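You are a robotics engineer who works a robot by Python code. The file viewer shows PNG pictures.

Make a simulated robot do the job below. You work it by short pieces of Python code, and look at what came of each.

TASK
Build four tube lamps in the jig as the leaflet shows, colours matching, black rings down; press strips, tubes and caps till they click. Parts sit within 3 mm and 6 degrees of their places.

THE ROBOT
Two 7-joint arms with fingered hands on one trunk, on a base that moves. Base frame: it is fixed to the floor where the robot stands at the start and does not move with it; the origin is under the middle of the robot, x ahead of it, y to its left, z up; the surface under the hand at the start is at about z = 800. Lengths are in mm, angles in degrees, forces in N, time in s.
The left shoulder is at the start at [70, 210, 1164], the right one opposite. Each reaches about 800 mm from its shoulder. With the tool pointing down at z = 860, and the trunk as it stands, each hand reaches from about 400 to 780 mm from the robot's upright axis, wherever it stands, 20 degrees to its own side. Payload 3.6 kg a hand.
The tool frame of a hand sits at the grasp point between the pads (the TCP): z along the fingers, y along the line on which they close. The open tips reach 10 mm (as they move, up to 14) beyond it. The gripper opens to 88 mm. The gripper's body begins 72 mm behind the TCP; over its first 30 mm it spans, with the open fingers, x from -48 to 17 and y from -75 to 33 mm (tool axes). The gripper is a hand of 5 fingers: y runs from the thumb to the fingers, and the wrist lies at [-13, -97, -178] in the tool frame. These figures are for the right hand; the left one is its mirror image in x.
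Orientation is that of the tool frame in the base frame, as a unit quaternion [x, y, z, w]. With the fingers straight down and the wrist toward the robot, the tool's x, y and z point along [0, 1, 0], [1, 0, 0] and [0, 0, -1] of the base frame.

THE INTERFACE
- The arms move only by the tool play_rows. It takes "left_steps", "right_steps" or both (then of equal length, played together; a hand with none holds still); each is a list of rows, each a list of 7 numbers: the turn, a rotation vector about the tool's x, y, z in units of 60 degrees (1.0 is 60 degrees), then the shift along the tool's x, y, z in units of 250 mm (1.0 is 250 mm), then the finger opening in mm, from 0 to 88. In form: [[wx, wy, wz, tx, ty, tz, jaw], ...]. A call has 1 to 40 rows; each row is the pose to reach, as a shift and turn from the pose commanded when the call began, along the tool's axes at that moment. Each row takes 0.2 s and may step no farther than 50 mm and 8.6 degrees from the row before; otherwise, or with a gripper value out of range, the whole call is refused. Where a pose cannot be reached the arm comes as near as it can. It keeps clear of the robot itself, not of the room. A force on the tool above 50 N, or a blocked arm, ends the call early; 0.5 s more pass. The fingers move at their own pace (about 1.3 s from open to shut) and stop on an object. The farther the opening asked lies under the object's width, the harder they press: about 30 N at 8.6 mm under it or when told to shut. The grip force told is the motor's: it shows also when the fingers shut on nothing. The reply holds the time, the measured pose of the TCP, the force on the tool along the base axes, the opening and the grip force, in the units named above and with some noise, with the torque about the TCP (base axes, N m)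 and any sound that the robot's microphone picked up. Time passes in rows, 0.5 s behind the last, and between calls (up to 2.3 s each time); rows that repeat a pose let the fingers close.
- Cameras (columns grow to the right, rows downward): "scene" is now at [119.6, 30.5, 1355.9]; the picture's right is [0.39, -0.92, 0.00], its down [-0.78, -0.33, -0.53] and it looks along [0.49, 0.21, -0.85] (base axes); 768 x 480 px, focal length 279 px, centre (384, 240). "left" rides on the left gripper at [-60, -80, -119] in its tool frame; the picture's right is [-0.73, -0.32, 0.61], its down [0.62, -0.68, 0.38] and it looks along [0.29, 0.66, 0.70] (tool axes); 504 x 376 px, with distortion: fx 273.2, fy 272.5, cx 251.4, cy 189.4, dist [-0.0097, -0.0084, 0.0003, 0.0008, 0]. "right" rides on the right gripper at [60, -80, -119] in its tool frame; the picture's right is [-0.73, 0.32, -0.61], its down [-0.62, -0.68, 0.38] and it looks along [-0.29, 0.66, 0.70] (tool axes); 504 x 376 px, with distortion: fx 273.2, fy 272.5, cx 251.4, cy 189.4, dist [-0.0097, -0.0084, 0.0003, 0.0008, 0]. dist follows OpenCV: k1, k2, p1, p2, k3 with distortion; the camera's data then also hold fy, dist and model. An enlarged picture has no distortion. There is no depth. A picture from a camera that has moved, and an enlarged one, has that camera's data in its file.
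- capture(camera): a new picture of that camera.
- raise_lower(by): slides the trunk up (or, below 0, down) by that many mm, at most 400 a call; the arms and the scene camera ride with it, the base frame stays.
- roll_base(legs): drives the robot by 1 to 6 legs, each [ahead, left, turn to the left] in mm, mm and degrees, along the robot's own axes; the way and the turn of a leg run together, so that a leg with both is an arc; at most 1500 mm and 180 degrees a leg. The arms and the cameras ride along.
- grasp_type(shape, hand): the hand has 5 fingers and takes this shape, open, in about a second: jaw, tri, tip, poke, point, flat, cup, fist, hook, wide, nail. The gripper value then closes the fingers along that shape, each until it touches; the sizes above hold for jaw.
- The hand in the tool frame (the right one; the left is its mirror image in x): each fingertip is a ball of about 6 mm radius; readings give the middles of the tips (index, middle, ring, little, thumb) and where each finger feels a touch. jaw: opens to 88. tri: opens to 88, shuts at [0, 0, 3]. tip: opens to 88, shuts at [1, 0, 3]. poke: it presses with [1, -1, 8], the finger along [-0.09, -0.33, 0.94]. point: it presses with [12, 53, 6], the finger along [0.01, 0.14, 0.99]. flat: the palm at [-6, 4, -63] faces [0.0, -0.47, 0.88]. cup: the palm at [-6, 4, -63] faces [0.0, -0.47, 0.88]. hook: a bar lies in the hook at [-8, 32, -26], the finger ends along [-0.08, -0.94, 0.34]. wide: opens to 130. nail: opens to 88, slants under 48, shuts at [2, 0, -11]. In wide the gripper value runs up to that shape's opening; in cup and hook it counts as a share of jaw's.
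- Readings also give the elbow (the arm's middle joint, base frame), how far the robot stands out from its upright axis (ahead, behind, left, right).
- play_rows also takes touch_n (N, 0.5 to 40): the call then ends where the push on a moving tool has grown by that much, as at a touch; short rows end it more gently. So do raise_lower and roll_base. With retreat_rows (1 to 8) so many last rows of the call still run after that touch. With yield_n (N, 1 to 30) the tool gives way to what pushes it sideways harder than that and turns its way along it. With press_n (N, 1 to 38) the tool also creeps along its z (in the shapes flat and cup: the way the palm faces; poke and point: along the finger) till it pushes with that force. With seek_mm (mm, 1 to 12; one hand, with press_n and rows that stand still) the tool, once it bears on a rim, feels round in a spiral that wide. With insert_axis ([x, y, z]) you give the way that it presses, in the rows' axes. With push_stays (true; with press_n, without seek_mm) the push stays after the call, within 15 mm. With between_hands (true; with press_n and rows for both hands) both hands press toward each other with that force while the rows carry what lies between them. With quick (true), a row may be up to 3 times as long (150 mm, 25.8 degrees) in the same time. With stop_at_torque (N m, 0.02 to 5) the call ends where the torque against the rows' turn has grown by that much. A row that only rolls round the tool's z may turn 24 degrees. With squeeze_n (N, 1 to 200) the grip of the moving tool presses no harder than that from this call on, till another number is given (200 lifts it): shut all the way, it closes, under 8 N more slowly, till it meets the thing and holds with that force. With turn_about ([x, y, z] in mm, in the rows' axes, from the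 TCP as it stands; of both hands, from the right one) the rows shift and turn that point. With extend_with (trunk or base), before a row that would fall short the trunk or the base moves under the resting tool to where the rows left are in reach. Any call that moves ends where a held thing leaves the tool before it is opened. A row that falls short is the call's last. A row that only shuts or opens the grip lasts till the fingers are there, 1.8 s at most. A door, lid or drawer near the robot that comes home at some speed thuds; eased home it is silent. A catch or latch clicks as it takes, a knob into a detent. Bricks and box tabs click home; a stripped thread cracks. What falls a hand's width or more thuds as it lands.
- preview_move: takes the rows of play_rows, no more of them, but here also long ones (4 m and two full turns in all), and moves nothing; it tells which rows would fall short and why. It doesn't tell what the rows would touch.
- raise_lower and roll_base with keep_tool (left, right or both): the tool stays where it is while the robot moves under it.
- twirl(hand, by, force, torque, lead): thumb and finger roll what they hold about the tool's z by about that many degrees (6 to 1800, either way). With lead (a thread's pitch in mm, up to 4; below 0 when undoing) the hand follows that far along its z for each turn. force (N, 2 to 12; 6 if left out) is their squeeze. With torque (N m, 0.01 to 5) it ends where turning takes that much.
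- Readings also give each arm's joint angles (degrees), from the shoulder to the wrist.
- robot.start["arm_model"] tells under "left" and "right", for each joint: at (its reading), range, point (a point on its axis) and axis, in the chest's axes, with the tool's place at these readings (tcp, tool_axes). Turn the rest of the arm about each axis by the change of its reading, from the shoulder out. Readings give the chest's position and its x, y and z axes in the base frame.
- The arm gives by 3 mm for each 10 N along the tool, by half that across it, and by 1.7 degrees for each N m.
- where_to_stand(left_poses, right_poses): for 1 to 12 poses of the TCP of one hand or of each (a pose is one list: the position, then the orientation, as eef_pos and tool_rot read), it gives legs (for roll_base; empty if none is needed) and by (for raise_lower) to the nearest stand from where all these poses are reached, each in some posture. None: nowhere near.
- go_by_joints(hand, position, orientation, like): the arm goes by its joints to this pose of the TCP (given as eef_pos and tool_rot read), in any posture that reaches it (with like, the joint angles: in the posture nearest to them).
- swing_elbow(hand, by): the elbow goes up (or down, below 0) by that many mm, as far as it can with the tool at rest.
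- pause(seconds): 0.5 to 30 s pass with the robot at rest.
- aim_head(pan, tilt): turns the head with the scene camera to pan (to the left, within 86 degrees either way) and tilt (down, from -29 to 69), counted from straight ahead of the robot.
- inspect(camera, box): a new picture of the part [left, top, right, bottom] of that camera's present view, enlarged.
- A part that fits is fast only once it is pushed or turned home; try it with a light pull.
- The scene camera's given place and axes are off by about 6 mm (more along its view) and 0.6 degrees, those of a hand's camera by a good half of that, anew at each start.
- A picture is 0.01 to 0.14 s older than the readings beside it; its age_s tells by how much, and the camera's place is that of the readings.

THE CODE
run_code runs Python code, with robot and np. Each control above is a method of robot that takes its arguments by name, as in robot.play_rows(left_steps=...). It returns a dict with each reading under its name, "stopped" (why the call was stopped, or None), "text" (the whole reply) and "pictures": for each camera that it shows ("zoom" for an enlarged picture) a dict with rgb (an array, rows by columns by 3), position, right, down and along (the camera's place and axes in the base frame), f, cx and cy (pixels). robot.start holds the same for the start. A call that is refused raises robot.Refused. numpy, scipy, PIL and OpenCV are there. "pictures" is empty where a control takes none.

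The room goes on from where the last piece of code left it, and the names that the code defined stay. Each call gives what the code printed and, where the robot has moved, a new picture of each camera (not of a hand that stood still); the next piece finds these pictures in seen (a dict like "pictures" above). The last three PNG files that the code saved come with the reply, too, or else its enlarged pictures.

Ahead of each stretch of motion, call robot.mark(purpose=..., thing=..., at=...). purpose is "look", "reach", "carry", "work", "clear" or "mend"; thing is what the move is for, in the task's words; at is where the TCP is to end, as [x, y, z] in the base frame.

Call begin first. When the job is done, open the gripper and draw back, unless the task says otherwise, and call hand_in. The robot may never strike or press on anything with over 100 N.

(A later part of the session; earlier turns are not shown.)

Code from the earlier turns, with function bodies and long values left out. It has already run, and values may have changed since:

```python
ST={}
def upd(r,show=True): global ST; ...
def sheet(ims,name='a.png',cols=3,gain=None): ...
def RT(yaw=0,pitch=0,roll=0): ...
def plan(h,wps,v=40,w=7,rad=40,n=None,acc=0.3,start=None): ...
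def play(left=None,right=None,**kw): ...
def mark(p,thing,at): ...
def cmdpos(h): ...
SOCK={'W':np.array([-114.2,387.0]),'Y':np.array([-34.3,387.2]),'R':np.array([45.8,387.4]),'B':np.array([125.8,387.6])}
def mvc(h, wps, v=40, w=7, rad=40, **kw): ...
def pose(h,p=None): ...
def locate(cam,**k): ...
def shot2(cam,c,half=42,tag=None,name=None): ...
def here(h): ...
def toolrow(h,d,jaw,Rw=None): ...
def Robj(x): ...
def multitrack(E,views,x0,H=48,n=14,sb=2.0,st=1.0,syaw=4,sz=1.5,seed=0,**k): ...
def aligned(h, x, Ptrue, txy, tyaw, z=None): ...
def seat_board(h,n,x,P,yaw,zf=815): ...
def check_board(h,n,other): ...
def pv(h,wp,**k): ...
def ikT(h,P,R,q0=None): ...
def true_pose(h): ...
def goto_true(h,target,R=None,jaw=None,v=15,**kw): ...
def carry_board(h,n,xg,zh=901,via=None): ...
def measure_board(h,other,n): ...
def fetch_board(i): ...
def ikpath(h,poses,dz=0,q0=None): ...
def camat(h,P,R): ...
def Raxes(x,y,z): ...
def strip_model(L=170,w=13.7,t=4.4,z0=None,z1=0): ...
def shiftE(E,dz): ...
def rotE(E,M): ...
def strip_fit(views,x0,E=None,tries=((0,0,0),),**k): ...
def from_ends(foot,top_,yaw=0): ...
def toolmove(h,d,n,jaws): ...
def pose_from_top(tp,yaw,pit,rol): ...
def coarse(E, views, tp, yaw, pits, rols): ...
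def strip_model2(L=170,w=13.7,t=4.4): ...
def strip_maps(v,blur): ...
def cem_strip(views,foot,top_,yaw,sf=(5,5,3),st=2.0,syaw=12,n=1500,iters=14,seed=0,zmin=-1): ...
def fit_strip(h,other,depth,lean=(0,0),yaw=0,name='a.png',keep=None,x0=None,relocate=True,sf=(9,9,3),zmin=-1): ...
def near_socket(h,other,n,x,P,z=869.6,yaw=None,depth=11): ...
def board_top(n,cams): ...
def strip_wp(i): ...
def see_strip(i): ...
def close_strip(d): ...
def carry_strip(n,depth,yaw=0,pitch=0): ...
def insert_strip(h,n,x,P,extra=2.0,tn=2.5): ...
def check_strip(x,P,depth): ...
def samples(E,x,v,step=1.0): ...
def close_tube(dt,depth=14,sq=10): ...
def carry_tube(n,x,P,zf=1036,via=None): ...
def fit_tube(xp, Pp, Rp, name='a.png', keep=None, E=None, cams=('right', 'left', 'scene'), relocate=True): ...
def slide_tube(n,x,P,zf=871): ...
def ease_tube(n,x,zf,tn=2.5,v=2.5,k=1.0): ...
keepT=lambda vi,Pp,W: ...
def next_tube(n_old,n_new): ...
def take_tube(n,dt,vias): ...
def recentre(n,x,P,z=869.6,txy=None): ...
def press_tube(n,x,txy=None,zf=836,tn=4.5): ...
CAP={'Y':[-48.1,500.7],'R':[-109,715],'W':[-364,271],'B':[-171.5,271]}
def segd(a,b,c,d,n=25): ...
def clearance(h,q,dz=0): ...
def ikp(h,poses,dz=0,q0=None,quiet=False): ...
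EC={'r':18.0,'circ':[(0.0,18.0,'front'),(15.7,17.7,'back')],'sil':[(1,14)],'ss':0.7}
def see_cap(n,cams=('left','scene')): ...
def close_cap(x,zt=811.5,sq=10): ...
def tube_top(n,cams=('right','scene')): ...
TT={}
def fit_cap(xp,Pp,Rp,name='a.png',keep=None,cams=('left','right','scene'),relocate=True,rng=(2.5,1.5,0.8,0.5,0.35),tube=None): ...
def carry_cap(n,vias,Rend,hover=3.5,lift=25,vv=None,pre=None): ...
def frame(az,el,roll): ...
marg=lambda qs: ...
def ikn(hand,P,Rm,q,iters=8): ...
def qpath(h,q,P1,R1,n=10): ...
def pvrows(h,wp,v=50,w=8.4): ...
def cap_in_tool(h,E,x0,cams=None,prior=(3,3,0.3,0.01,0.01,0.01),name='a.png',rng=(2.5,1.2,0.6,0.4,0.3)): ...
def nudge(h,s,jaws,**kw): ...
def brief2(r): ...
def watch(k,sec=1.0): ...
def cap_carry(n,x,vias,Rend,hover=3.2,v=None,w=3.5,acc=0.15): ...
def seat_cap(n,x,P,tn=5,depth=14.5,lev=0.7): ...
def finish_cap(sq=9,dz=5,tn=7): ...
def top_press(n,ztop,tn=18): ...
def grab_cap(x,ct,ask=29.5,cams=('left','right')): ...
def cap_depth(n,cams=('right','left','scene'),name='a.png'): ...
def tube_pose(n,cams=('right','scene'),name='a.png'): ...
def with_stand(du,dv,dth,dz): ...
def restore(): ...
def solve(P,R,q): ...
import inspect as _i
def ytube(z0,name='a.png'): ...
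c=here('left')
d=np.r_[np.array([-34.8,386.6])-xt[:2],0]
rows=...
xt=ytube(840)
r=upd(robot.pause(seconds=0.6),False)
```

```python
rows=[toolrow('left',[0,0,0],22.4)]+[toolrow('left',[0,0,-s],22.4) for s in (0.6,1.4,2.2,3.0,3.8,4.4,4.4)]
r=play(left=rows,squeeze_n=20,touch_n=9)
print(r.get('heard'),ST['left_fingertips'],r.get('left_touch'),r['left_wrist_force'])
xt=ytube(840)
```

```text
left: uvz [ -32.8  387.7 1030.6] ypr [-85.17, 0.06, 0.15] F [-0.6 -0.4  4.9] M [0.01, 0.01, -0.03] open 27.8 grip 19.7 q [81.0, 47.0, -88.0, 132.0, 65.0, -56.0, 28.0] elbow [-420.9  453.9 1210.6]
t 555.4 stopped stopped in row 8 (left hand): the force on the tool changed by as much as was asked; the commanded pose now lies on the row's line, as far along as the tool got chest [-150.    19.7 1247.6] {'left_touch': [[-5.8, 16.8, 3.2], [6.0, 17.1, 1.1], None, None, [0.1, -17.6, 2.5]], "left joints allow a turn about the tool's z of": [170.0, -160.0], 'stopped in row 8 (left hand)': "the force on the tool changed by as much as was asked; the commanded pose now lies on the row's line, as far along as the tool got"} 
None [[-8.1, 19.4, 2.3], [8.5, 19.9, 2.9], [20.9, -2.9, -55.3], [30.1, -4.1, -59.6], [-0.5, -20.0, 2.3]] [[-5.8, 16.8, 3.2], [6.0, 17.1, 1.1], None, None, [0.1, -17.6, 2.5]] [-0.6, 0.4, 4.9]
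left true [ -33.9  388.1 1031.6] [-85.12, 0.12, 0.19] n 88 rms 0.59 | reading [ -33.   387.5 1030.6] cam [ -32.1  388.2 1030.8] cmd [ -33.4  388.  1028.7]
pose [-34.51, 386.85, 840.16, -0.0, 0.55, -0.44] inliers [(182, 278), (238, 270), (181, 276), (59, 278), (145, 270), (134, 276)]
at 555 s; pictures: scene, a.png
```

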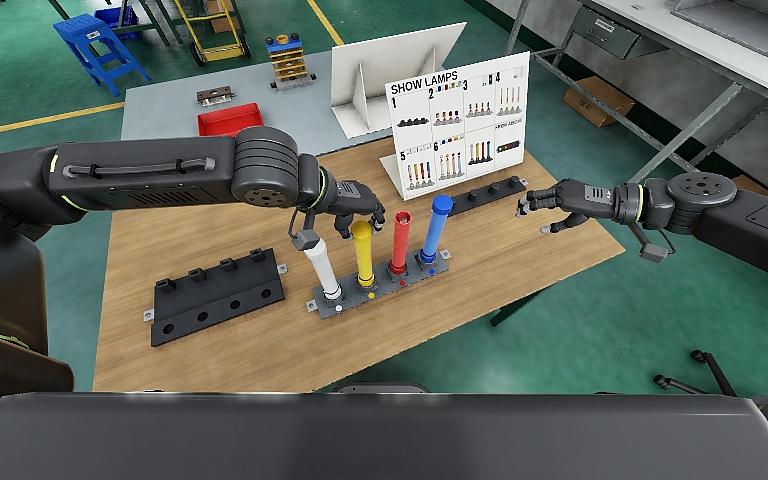

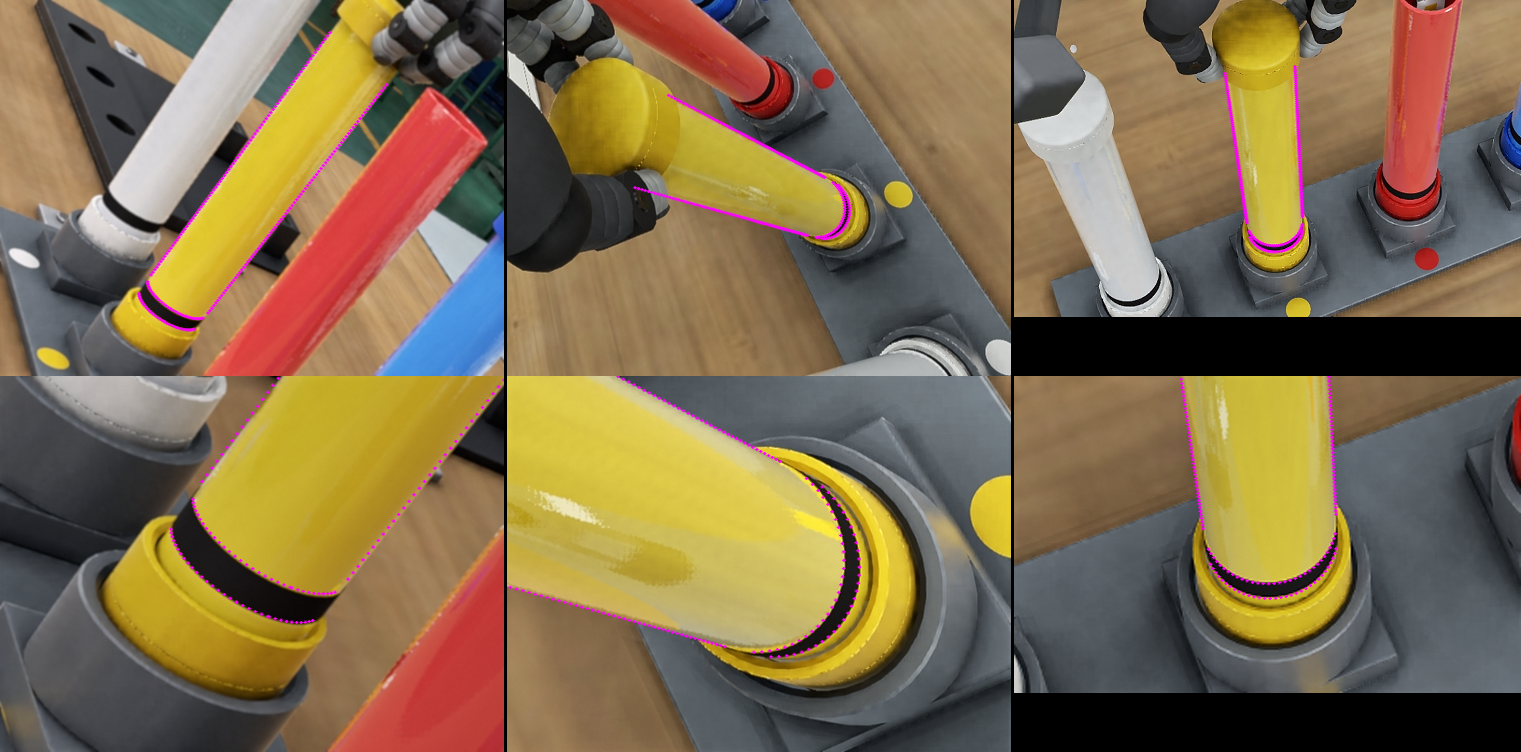

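```python
g=np.array([-35.0,387.4,1011.5]); mark('mend','yellow tube',g)
c=here('left'); d=g-c; print(c,d)
dd=np.r_[d[:2],0]
rows=[toolrow('left',dd*0.6+[0,0,1.5],30),toolrow('left',dd+[0,0,2],42),toolrow('left',dd+[0,0,1],42)]+[toolrow('left',dd+[0,0,d[2]*k],42) for k in (0.15,0.45,0.75,0.95,1.0)]
r=play(left=rows); print(ST['left_fingertips'],r.get('left_touch'),r.get('heard'))
xt=ytube(840)
```

```text
[ -33.4  388.  1028.7] [ -1.6  -0.6 -17.2]
left: uvz [ -34.7  387.5 1012. ] ypr [-85.08, 0.13, 0.16] F [-1.  -0.5  0.2] M [-0.01, 0.0, 0.01] open 42.5 grip 0.0 q [78.0, 47.0, -90.0, 132.0, 62.0, -55.0, 28.0] elbow [-419.   449.6 1200.9]
t 558.1 stopped None chest [-149.8   20.  1247.8] {"left joints allow a turn about the tool's z of": [180.0, -160.0]} 
[[-7.0, 27.2, 3.4], [6.7, 27.2, 3.3], [21.1, -6.3, -47.5], [30.4, -7.0, -51.7], [0.3, -28.3, 1.3]] None None
left true [ -35.4  386.9 1013.3] [-85.13, 0.1, 0.18] n 87 rms 0.58 | reading [ -34.6  387.6 1011.8] cam [ -34.7  387.4 1012.8] cmd [ -34.8  387.2 1011.9]
pose [-34.51, 386.89, 839.99, -0.0, -0.09, 0.1] inliers [(176, 278), (229, 270), (198, 276), (63, 278), (95, 270), (145, 276)]
at 558 s; pictures: scene, left, a.png
```

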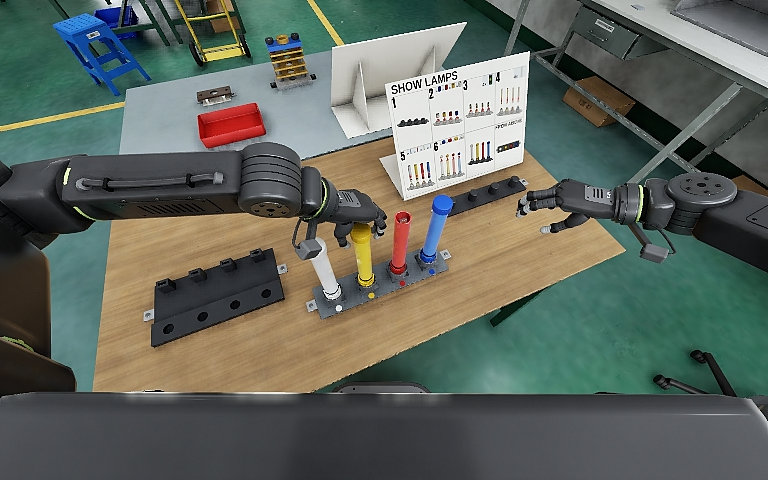

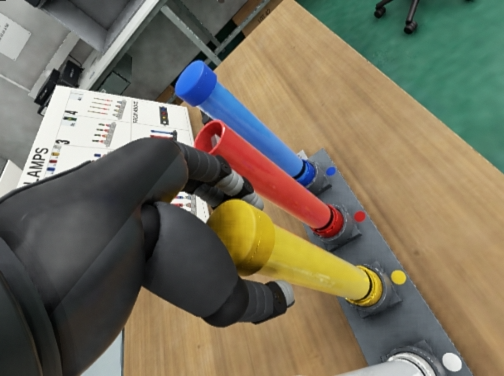

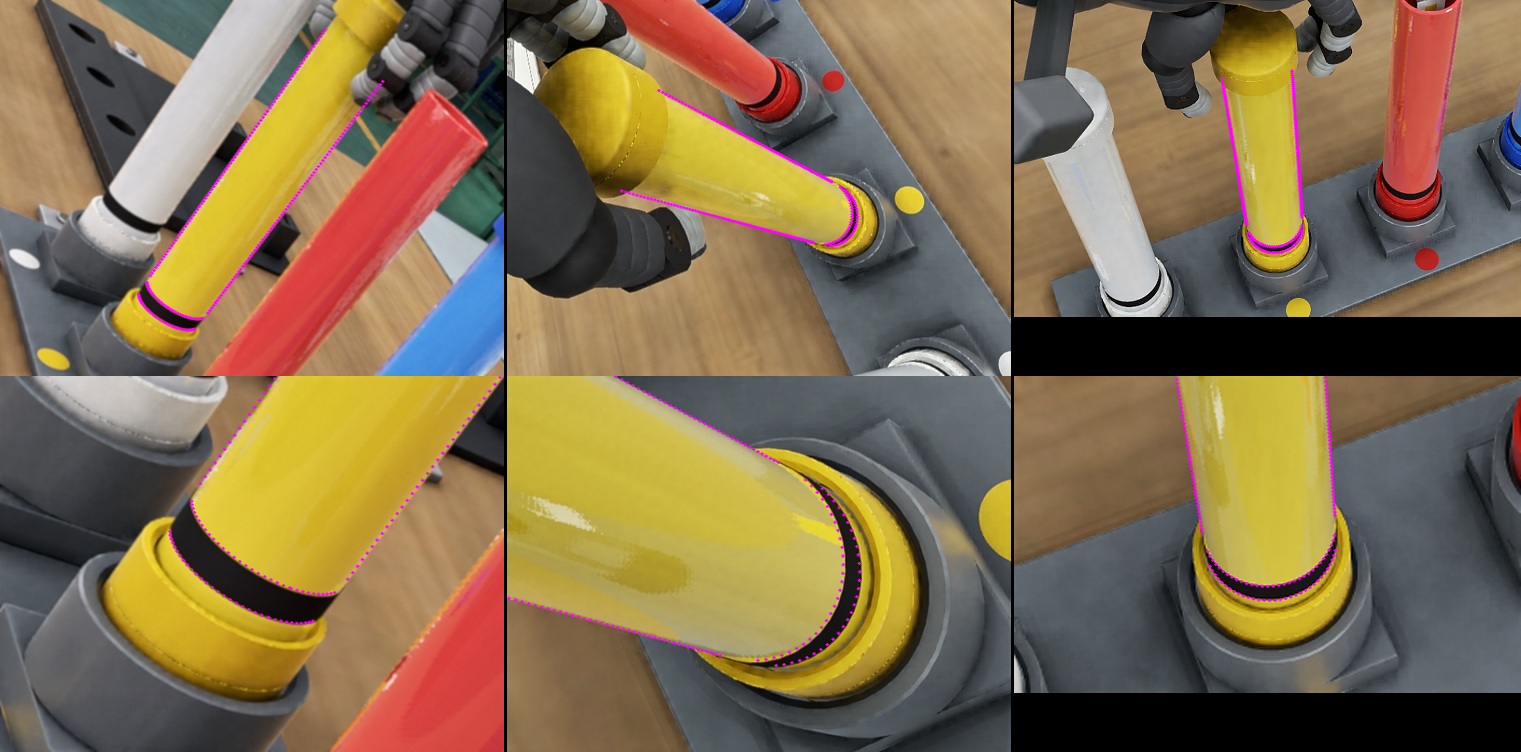

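```python
r=play(left=[toolrow('left',[0,0,0],34),toolrow('left',[0,0,0],21.5)],squeeze_n=10); print(ST['left_fingertips'],r.get('left_touch'),r.get('heard'))
r=play(left=[toolrow('left',[0,0,-s],21.5) for s in (1,2.2,3.4,4.6,5.5,5.5)],touch_n=6); print(ST['left_fingertips'],r.get('left_touch'),r.get('heard'))
xt=ytube(840)
```

```text
left: uvz [ -34.5  387.3 1012.1] ypr [-85.09, 0.13, 0.16] F [-0.4 -0.1  0.7] M [-0.01, 0.01, 0.01] open 24.7 grip 10.0 q [78.0, 47.0, -90.0, 132.0, 62.0, -55.0, 28.0] elbow [-417.7  453.  1201. ]
t 560.1 stopped None chest [-149.9   19.9 1247.8] {'left_mean force': [-0.07, 0.01, 0.11], 'left_touch': [[-5.7, 15.2, 2.7], [4.9, 15.2, 3.2], None, None, [-0.1, -12.2, 2.0]], 'right_mean force': [-0.01, 0.2, 0.2], "left joints allow a turn about the tool's z of": [180.0, -160.0]} 
[[-6.8, 17.7, 3.2], [7.6, 17.7, 3.1], [21.1, -5.8, -51.2], [30.5, -7.8, -55.3], [-1.0, -16.5, 1.8]] [[-5.7, 15.2, 2.7], [4.9, 15.2, 3.2], None, None, [-0.1, -12.2, 2.0]] None
left: uvz [ -34.6  387.6 1011.7] ypr [-85.08, 0.15, 0.16] F [-0.2 -1.2  2.3] M [-0.0, -0.03, 0.01] open 25.2 grip 10.3 q [78.0, 47.0, -90.0, 132.0, 62.0, -55.0, 28.0] elbow [-420.8  450.4 1199.3]
t 561.5 stopped stopped in row 5 (left hand): the force on the tool changed by as much as was asked; the commanded pose now lies on the row's line, as far along as the tool got chest [-149.9   19.8 1247.8] {'left_touch': [[-5.3, 15.3, 2.5], [5.6, 15.0, 3.1], None, None, [0.3, -13.6, 1.6]], "left joints allow a turn about the tool's z of": [180.0, -160.0], 'heard': 'snap', 'stopped in row 5 (left hand)': "the force on the tool changed by as much as was asked; the commanded pose now lies on the row's line, as far along as the tool got"} 
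[[-6.5, 18.9, 3.2], [7.6, 17.7, 3.1], [20.9, -3.5, -55.4], [31.2, -4.6, -59.4], [-1.0, -16.5, 1.8]] [[-5.3, 15.3, 2.5], [5.6, 15.0, 3.1], None, None, [0.3, -13.6, 1.6]] snap
left true [ -35.3  387.  1012.9] [-85.14, 0.14, 0.17] n 87 rms 0.63 | reading [ -34.6  387.6 1011.4] cam [ -34.7  387.5 1012.4] cmd [ -34.8  387.1 1010.8]
pose [-34.41, 386.74, 840.15, -0.0, 0.29, -0.1] inliers [(175, 278), (217, 270), (208, 276), (60, 278), (88, 270), (150, 276)]
at 562 s; pictures: scene, left, a.png
```

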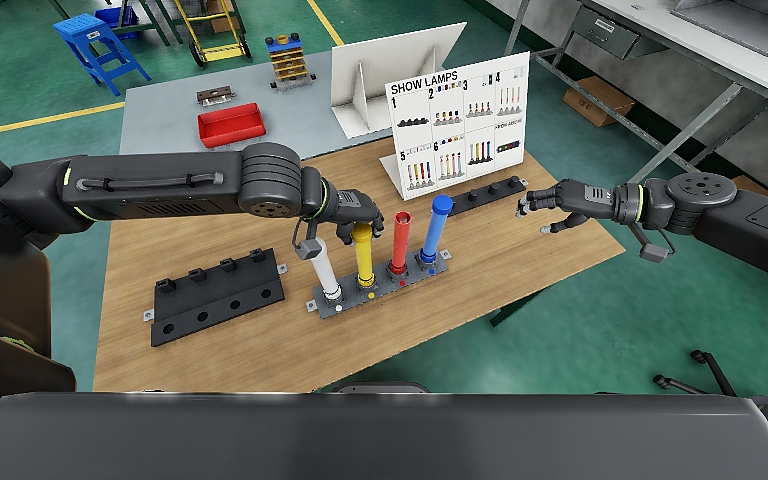

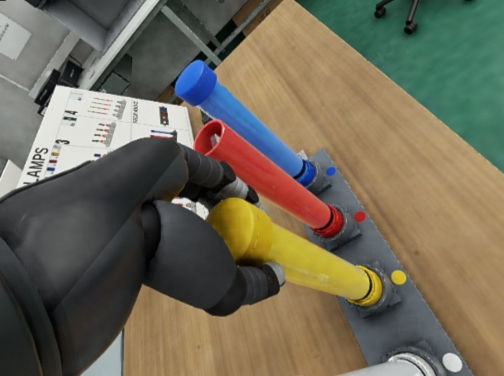

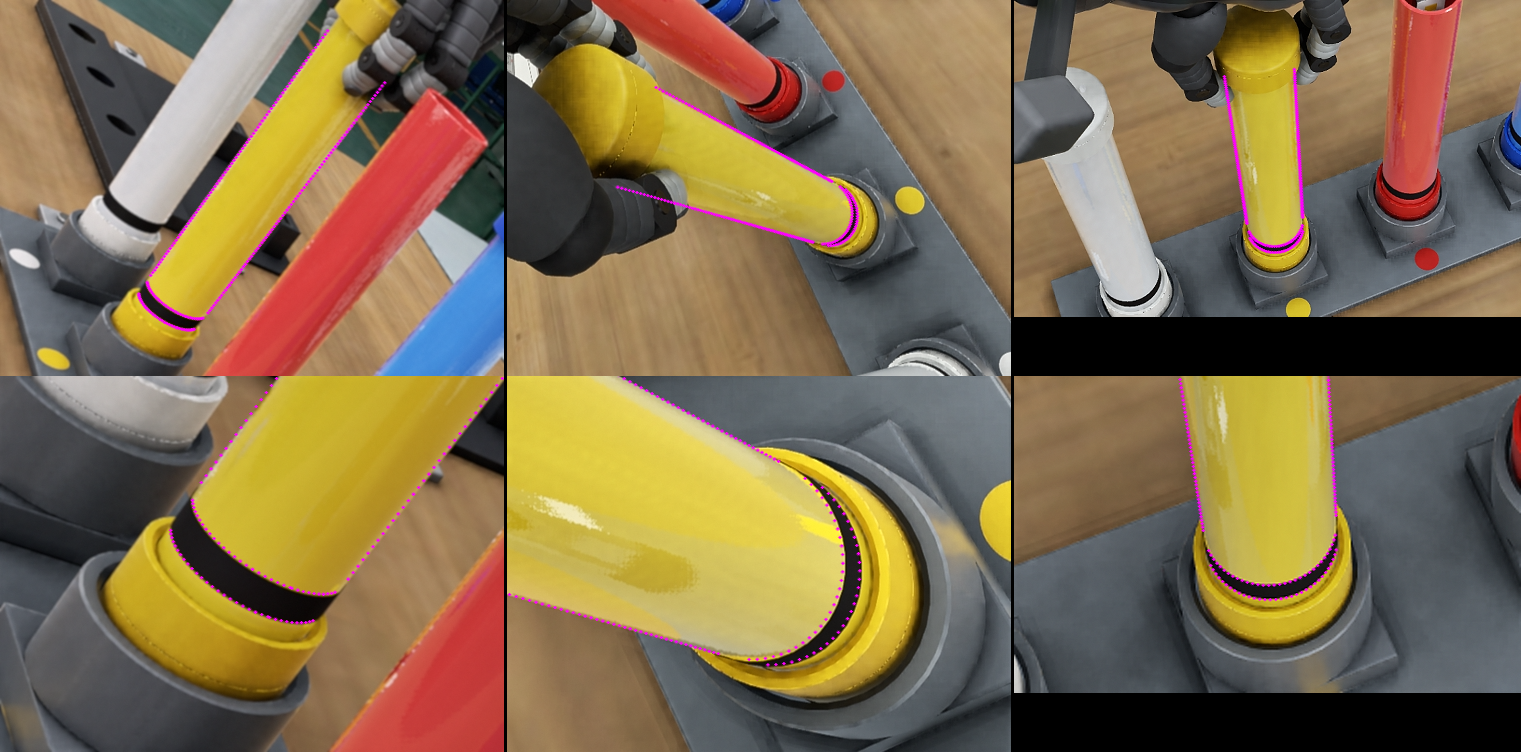

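```python
ref0=[shot2('right',np.r_[SOCK['Y'][:2],850],24)]
mark('work','yellow tube',here('left')+[0,0,5])
r=play(left=[toolrow('left',[0,0,s],21.5) for s in (1.2,2.8,4.2,5,5)]); print(r.get('heard'),r.get('left_touch'))
locate('right',verbose=False); now=[shot2('right',np.r_[SOCK['Y'][:2],850],24)]
sheet([ref0[0]['rgb'],now[0]['rgb']],'a.png',cols=2)
```

```text
left: uvz [ -35.8  387.2 1015.8] ypr [-85.13, 0.15, 0.15] F [-0.3 -0.2 -0.1] M [-0.01, 0.0, -0.02] open 25.1 grip 10.3 q [78.0, 48.0, -89.0, 133.0, 62.0, -56.0, 28.0] elbow [-418.5  452.5 1203.4]
t 562.7 stopped None chest [-149.8   20.1 1247.8] {'left_touch': [[-6.2, 14.8, 2.9], [5.3, 15.0, 3.3], None, None, [-0.1, -13.7, 1.2]], "left joints allow a turn about the tool's z of": [180.0, -160.0]} 
None [[-6.2, 14.8, 2.9], [5.3, 15.0, 3.3], None, None, [-0.1, -13.7, 1.2]]
at 563 s; pictures: scene, left, a.png
```

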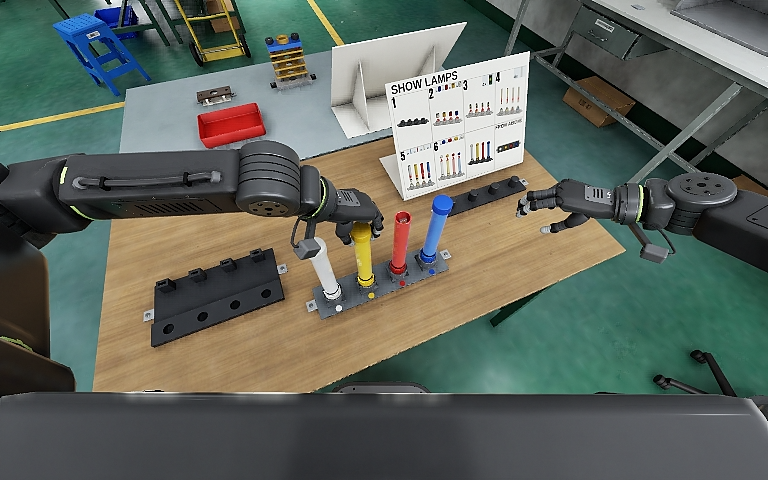

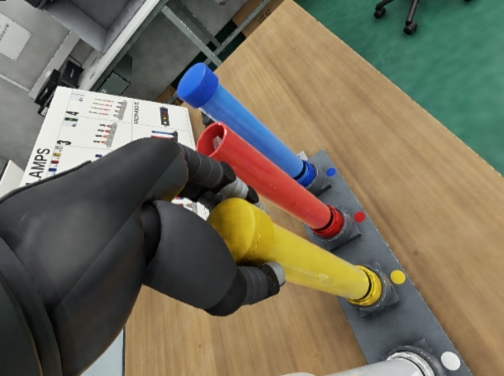

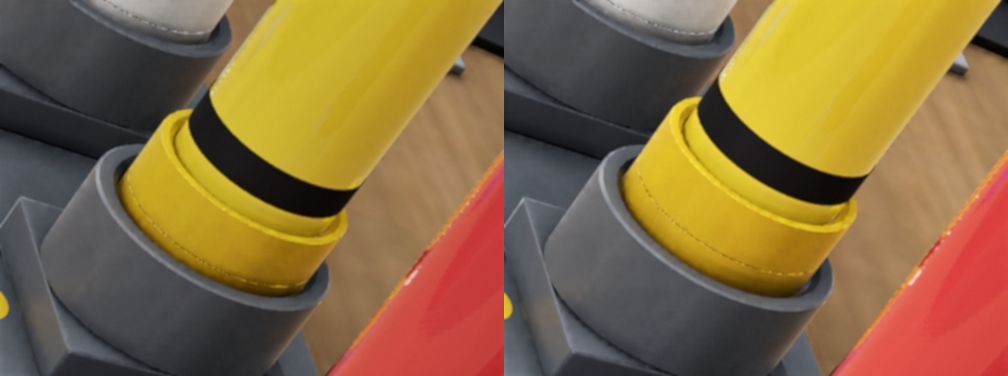

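```python
c=here('left'); mark('clear','yellow tube',[c[0],c[1],1075])
r=play(left=[toolrow('left',[0,0,-s],j) for s,j in ((1.5,21.5),(3.2,21.5),(4.5,21.5),(4.5,21.5),(4.5,32),(4.5,45),(4.0,45))]); print(r.get('heard'),r.get('left_touch'),r['left_opening'])
xt=ytube(840)
n='R'; Rg=RT(-30)
ikp('left',[((-35,387,1075),RT(-85)),((-90,560,1060),RT(-55)),((-109,716,880),Rg),((-109,716.5,812),Rg)])
```

```text
left: uvz [ -33.8  388.2 1010.9] ypr [-85.11, 0.14, 0.12] F [0.2 0.9 0.5] M [-0.01, 0.0, 0.0] open 44.1 grip 0.0 q [78.0, 47.0, -90.0, 132.0, 62.0, -55.0, 28.0] elbow [-420.9  450.2 1200.3]
t 565.6 stopped None chest [-149.8   20.  1247.8] {"left joints allow a turn about the tool's z of": [180.0, -160.0]} 
None None 44.1
left true [ -35.1  387.6 1011.4] [-85.13, 0.1, 0.17] n 84 rms 0.61 | reading [ -34.  388. 1011.] cam [ -33.3  388.8 1010.5] cmd [ -34.9  387.  1012. ]
pose [-35.24, 386.67, 840.08, 0.0, -0.1, 0.11] inliers [(181, 278), (227, 270), (207, 276), (63, 278), (92, 270), (151, 276)]
   [ -35  387 1075] [-85.  -0.   0.] [ 86.  48. -84. 133.  74. -60.  27.] err 0.1 elb [-418.  454. 1235.] clr ('thumb', 4) ('thumb', 43) minJ6 56
   [ -90  560 1060] [-55.  -0.   0.] [ 84.  56. -85. 113.  70. -58.  30.] err 0.3 elb [-459.  436. 1231.] clr ('thumb', 40) ('thumb', 122) minJ6 58
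   [-109  716  880] [-30.  -0.   0.] [ 68.  38. -89.  66.  57. -39.  36.] err 0.0 elb [-372.  451. 1153.] clr ('cam', 110) ('fore', 166) minJ6 39
   [-109.  716.  812.] [-30.  -0.   0.] [ 62.  31. -90.  53.  58. -31.  33.] err 0.1 elb [-342.  442. 1120.] clr ('fore', 144) ('fore', 144) minJ6 31
at 566 s; pictures: scene, left, a.png
```

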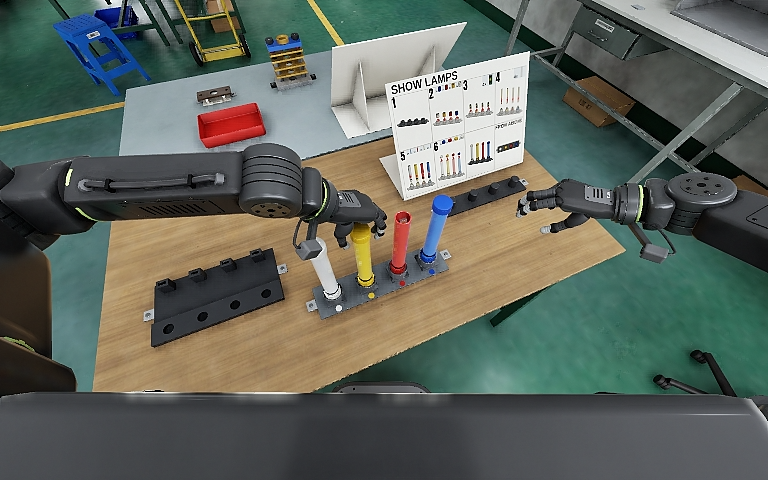

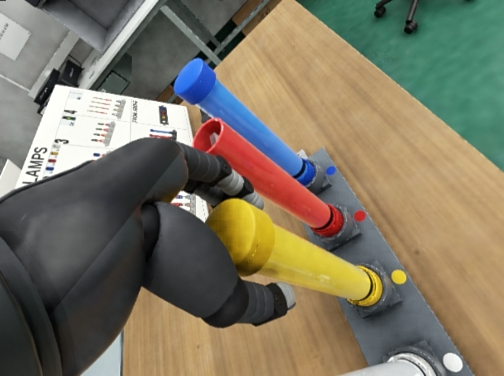

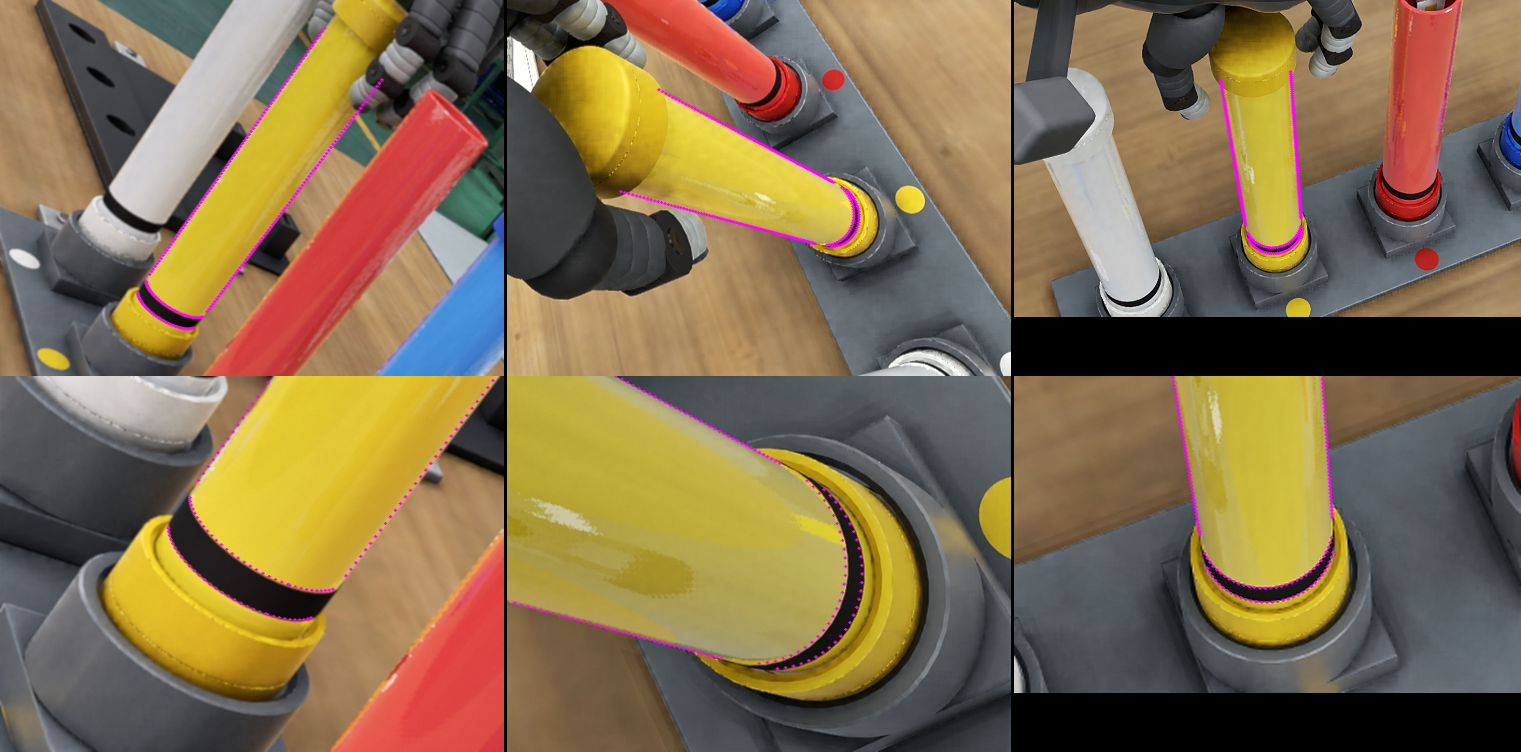

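```python
c=here('left'); mark('reach','red cap',np.r_[CAP[n],812])
wp=[((c[0],c[1],1082),None,46),((-85,545,1066),RT(-58),48),((-108.3,716.5,875),Rg),((-108.3,717,812.3),Rg)]
rows=plan('left',wp,v=[14,36,36,12],w=5,rad=[14,60,25],acc=0.2,start=(cmdpos('left'),pose('left')[1])); print(len(rows))
t=robot.preview_move(left_steps=rows)['text']; print(t[:200]); assert t.startswith('every')
r=play(left=rows); print(r.get('heard')); locate('left')
x,ct=cap_in_tool('left',EC,np.r_[CAP[n],800,0,0,0],cams=('left','scene'),prior=(3,3,0.01,0.01,0.01,0.01))
```

```text
26
every row is in reach
left fingertips at the last pose, as now bent (base frame): [[642.0, 375.0, 810.0], [644.0, 389.0, 810.0], [611.0, 406.0, 859.0], [611.0, 416.0, 865.0], [586.0, 388.0, 811.0]]
left: uvz [-107.9  718.3  812.9] ypr [-29.99, 0.18, -0.16] F [ 0.1  0.6 -0.2] M [0.0, 0.0, -0.03] open 46.8 grip 0.0 q [62.0, 31.0, -88.0, 54.0, 57.0, -31.0, 33.0] elbow [-346.8  442.9 1117.2]
t 571.6 stopped None chest [-149.6   20.7 1248.6] {"left joints allow a turn about the tool's z of": [0.0, -70.0]} 
None
left true [-108.5  717.7  813.3] [-30.0, 0.16, -0.15] n 11 rms 0.36 | reading [-107.8  718.4  812.6] cam [-108.1  718.2  813.6] cmd [-107.4  717.4  813.3]
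pose [-109.07, 716.21, 800.4, 0.0, -0.0, -0.0] inliers [(164, 198), (88, 197)]
centre in tool [-0.2 -1.6  4.9] tips [[-8.1, 28.6, 4.0], [7.4, 29.1, 3.3], [0.1, -29.9, 1.9]]
at 572 s; pictures: scene, left, a.png
```

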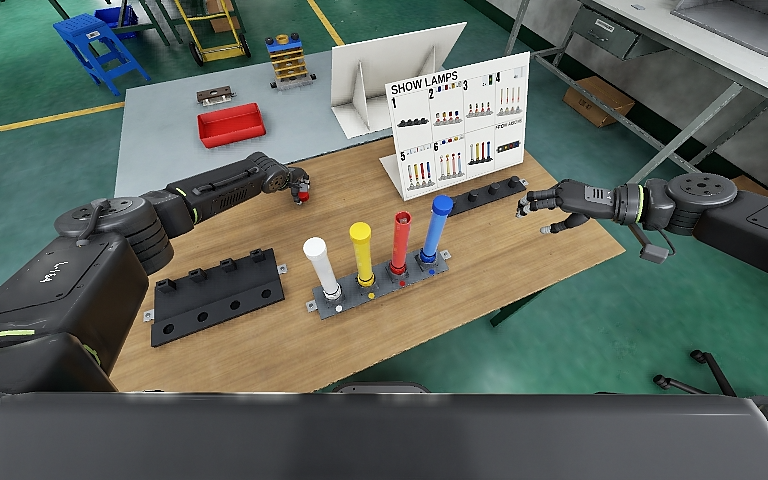

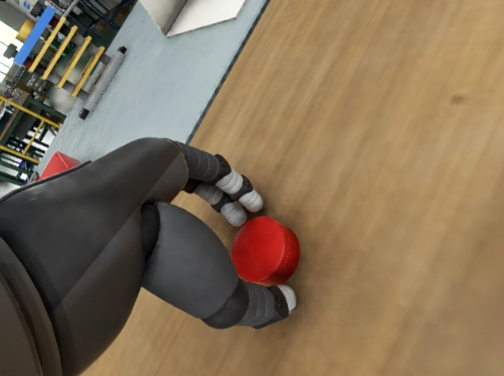

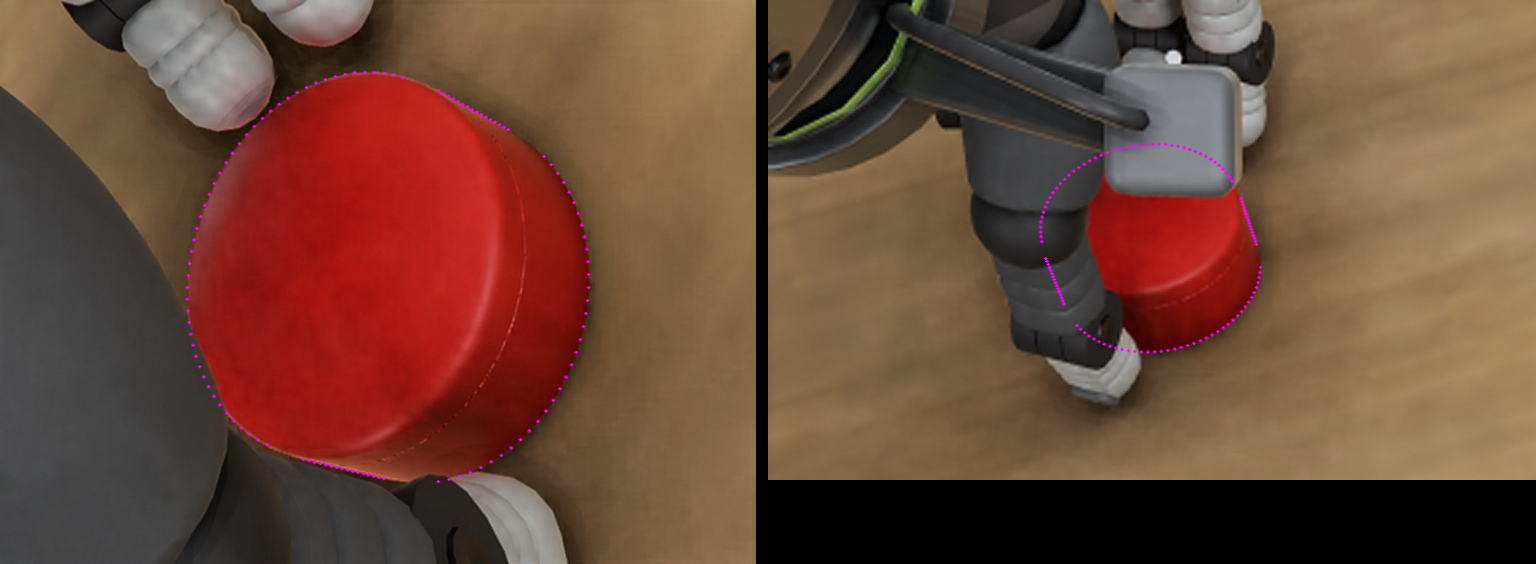

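```python
x,ct=grab_cap(x,ct,cams=('left','right'))
```

```text
left: uvz [-110.3  717.6  811. ] ypr [-29.99, 0.1, -0.13] F [0.2 0.8 0.1] M [-0.03, -0.01, -0.01] open 29.8 grip 3.5 q [62.0, 32.0, -88.0, 54.0, 56.0, -31.0, 33.0] elbow [-348.   442.1 1120. ]
t 573.5 stopped None chest [-149.7   20.7 1248.6] {'left_mean force': [-0.04, 0.19, 0.11], 'left_touch': [[-5.2, 16.2, 2.2], [4.6, 16.7, 3.6], None, None, [-0.6, -17.4, 1.6]], 'right_mean force': [-0.05, 0.14, 0.17], "left joints allow a turn about the tool's z of": [0.0, -70.0]} 
[[-7.2, 20.8, 3.5], [8.4, 20.5, 3.2], [20.7, -6.4, -51.3], [30.2, -7.1, -55.5], [0.0, -22.1, 3.1]] [[-5.2, 16.2, 2.2], [4.6, 16.7, 3.6], None, None, [-0.6, -17.4, 1.6]]
left true [-109.7  716.   811.4] [-29.96, 0.09, -0.12] n 12 rms 0.59 | reading [-110.1  717.6  810.9] cam [-110.9  717.7  811.3] cmd [-108.2  715.6  811.2]
pose [-109.14, 715.5, 801.41, -0.0, -1.32, -1.14] inliers [(124, 198), (161, 198)]
centre in tool [-0.5 -0.1  2. ] tips [[-7.2, 20.8, 3.5], [8.4, 20.5, 3.2], [0.0, -22.1, 3.1]]
at 573 s; pictures: scene, left, b.png
```

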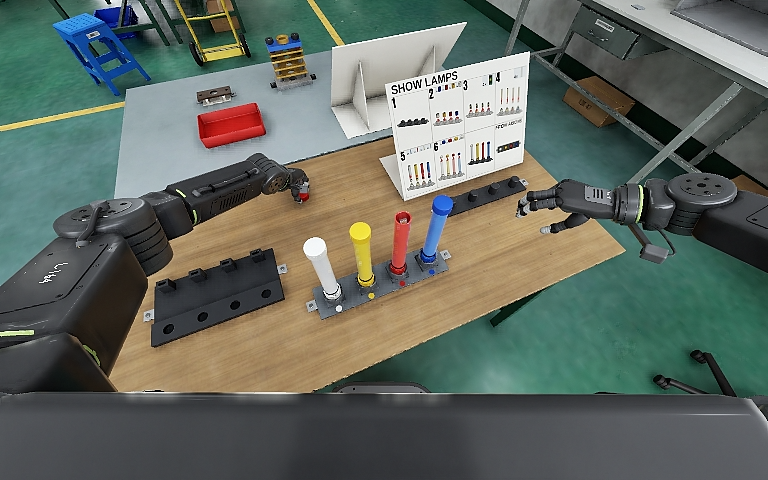

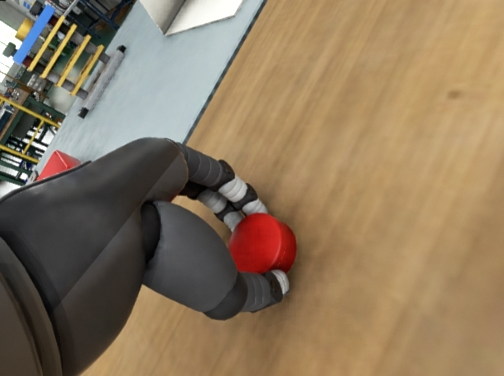

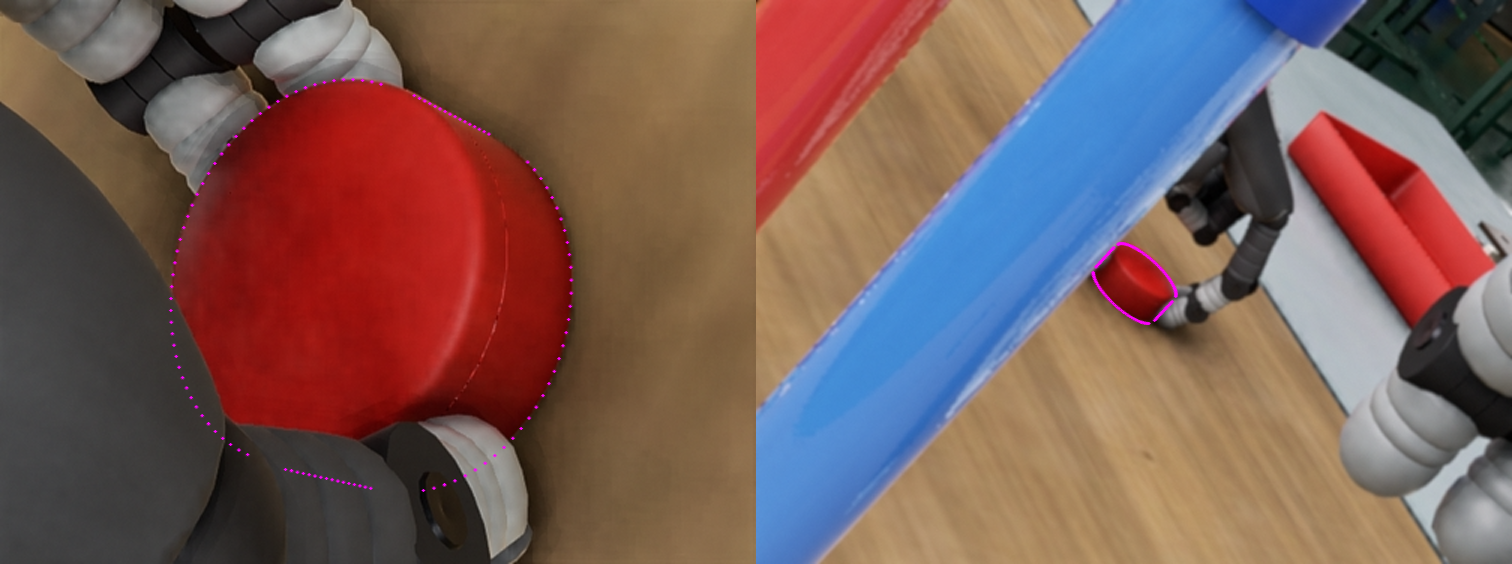

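```python
x[3:]=0; x[2]=800.8; TT['R']=np.array([45.1,386.9,1033.8])
h0=here('left')
x,P,Rp=cap_carry(n,x,[(h0+[0,0,22],Rg),((-88,650,965),RT(-40)),((0,482,1080),RT(-65)),((41,402,1076),RT(-74))],RT(-75),v=[8,20,20,18,12,6],w=4)
x,P,Rp=fit_cap(x,P,Rp,tube=TT[n])
```

```text
[-108.  716.  833.] [-30.  -0.   0.] [ 63.  33. -88.  58.  56. -34.  34.] err 0.0 elb [-354.  445. 1128.] clr ('fore', 145) ('fore', 150) minJ6 31
   [-88. 650. 965.] [-40.  -0.   0.] [ 74.  47. -86.  91.  58. -51.  37.] err 0.2 elb [-416.  449. 1188.] clr ('cam', 125) ('cam', 125) minJ6 36
   [   0.  482. 1080.] [-65.  -0.   0.] [ 85.  41. -83. 117.  67. -65.  37.] err 0.0 elb [-384.  464. 1232.] clr ('thumb', 71) ('thumb', 71) minJ6 52
   [  41.  402. 1076.] [-74.  -0.   0.] [ 85.  32. -84. 122.  64. -66.  42.] err 0.1 elb [-335.  471. 1229.] clr ('thumb', 42) ('thumb', 42) minJ6 65
   [  45.  388. 1065.] [-75.  -0.   0.] [ 84.  30. -85. 123.  62. -66.  44.] err 0.0 elb [-327.  471. 1222.] clr ('thumb', 34) ('thumb', 34) minJ6 66
   [  45.  388. 1048.] [-75.  -0.   0.] [ 82.  31. -86. 123.  59. -65.  45.] err 0.0 elb [-328.  470. 1212.] clr ('thumb', 20) ('thumb', 20) minJ6 65
35
every row is in reach
left fingertips at the last pose, as now bent (base frame): [[381.0, 92.0, 1044.0], [392.0, 102.0, 1044.0], [386.0, 131.0, 1098.0], [392.0, 137.0, 1103.0], [359.0, 130.0, 1044.0]
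left: uvz [  45.   386.8 1047.9] ypr [-75.0, -0.09, -0.04] F [-0.2 -0.6  1.3] M [-0.02, -0.0, -0.01] open 31.1 grip 4.4 q [83.0, 30.0, -87.0, 123.0, 59.0, -65.0, 45.0] elbow [-329.8  466.8 1215. ]
t 580.9 stopped None chest [-149.1   19.8 1250.7] {'left_touch': [[-4.7, 16.9, 2.9], [5.2, 17.5, 3.5], None, None, [0.0, -17.1, 3.0]], "left joints allow a turn about the tool's z of": [120.0, -120.0]} 
[[-7.2, 20.8, 3.5], [8.4, 20.5, 3.2], [21.1, -4.7, -52.1], [32.0, -4.9, -56.5], [-0.1, -21.7, 2.3]] [[-4.7, 16.9, 2.9], [5.2, 17.5, 3.5], None, None, [0.0, -17.1, 3.0]] None
left true [  44.   386.6 1048.9] [-75.03, -0.06, -0.03] n 89 rms 0.54 | reading [  45.   386.8 1047.8] cam [  45.2  386.8 1048.3] cmd [  45.1  386.7 1047.3]
pose [44.28, 386.69, 1038.08, -0.0, 3.08, -0.61] inliers [(86, 198), (110, 198), (117, 198)]
pred [  44.   385.8 1038.3    0.     0.2    0. ] foot in tool [ 0.1  0.3 10.8]
at 581 s; pictures: scene, left, a.png
```

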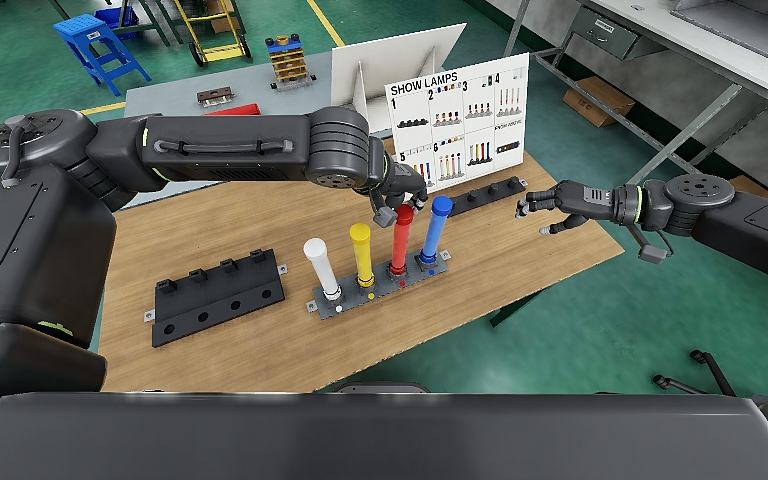

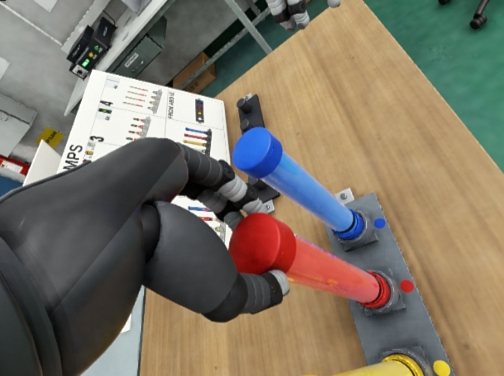

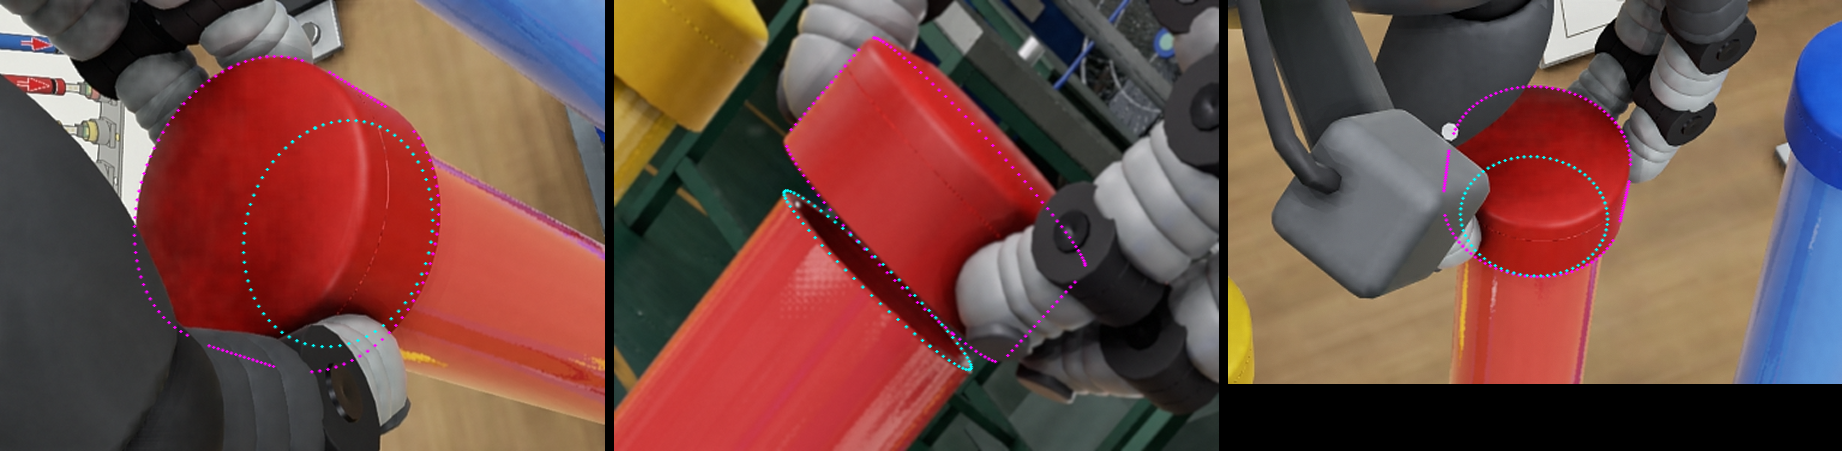

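```python
r=seat_cap(n,x,P,tn=4.5,depth=13.5,lev=0.85)
x2,P2,Rp2=fit_cap(x,P,Rp,tube=TT[n])
```

```text
[ 0.3  0.1 -2.6] [-75.    2.6  -0.2]
left: uvz [  45.   387.9 1033.2] ypr [-75.07, 2.28, -0.21] F [-0.2  0.7  1.5] M [0.0, 0.03, -0.02] open 31.4 grip 6.8 q [80.0, 32.0, -88.0, 124.0, 54.0, -62.0, 46.0] elbow [-340.9  466.5 1199.3]
t 584.4 stopped stopped in row 14 (left hand): the force on the tool changed by as much as was asked; the commanded pose now lies on the row's line, as far along as the tool got chest [-149.2   19.6 1250.7] {'left_touch': [[-5.4, 17.5, 3.0], [6.6, 18.1, 2.8], None, None, [-0.1, -16.1, 2.4]], "left joints allow a turn about the tool's z of": [130.0, -140.0], 'stopped in row 14 (left hand)': "the force on the tool changed by as much as was asked; the commanded pose now lies on the row's line, as far along as the tool got"} 
None [[-7.2, 20.8, 3.5], [8.4, 20.5, 3.2], [21.1, -2.7, -54.8], [30.9, -2.9, -59.5], [-0.1, -20.6, 2.4]] [[-5.4, 17.5, 3.0], [6.6, 18.1, 2.8], None, None, [-0.1, -16.1, 2.4]]
left true [  44.6  387.2 1033.5] [-75.11, 2.32, -0.19] n 78 rms 0.62 | reading [  45.1  388.  1033.4] cam [  44.5  387.8 1032.5] cmd [  45.2  387.4 1032.3]
pose [45.38, 387.51, 1024.01, -0.0, 0.71, 1.14] inliers [(93, 198), (99, 198), (121, 198)]
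pred [  45.3  387.4 1022.7    0.     0.7   -0.1] foot in tool [0.1 0.5 9.5]
at 584 s; pictures: scene, left, a.png
```

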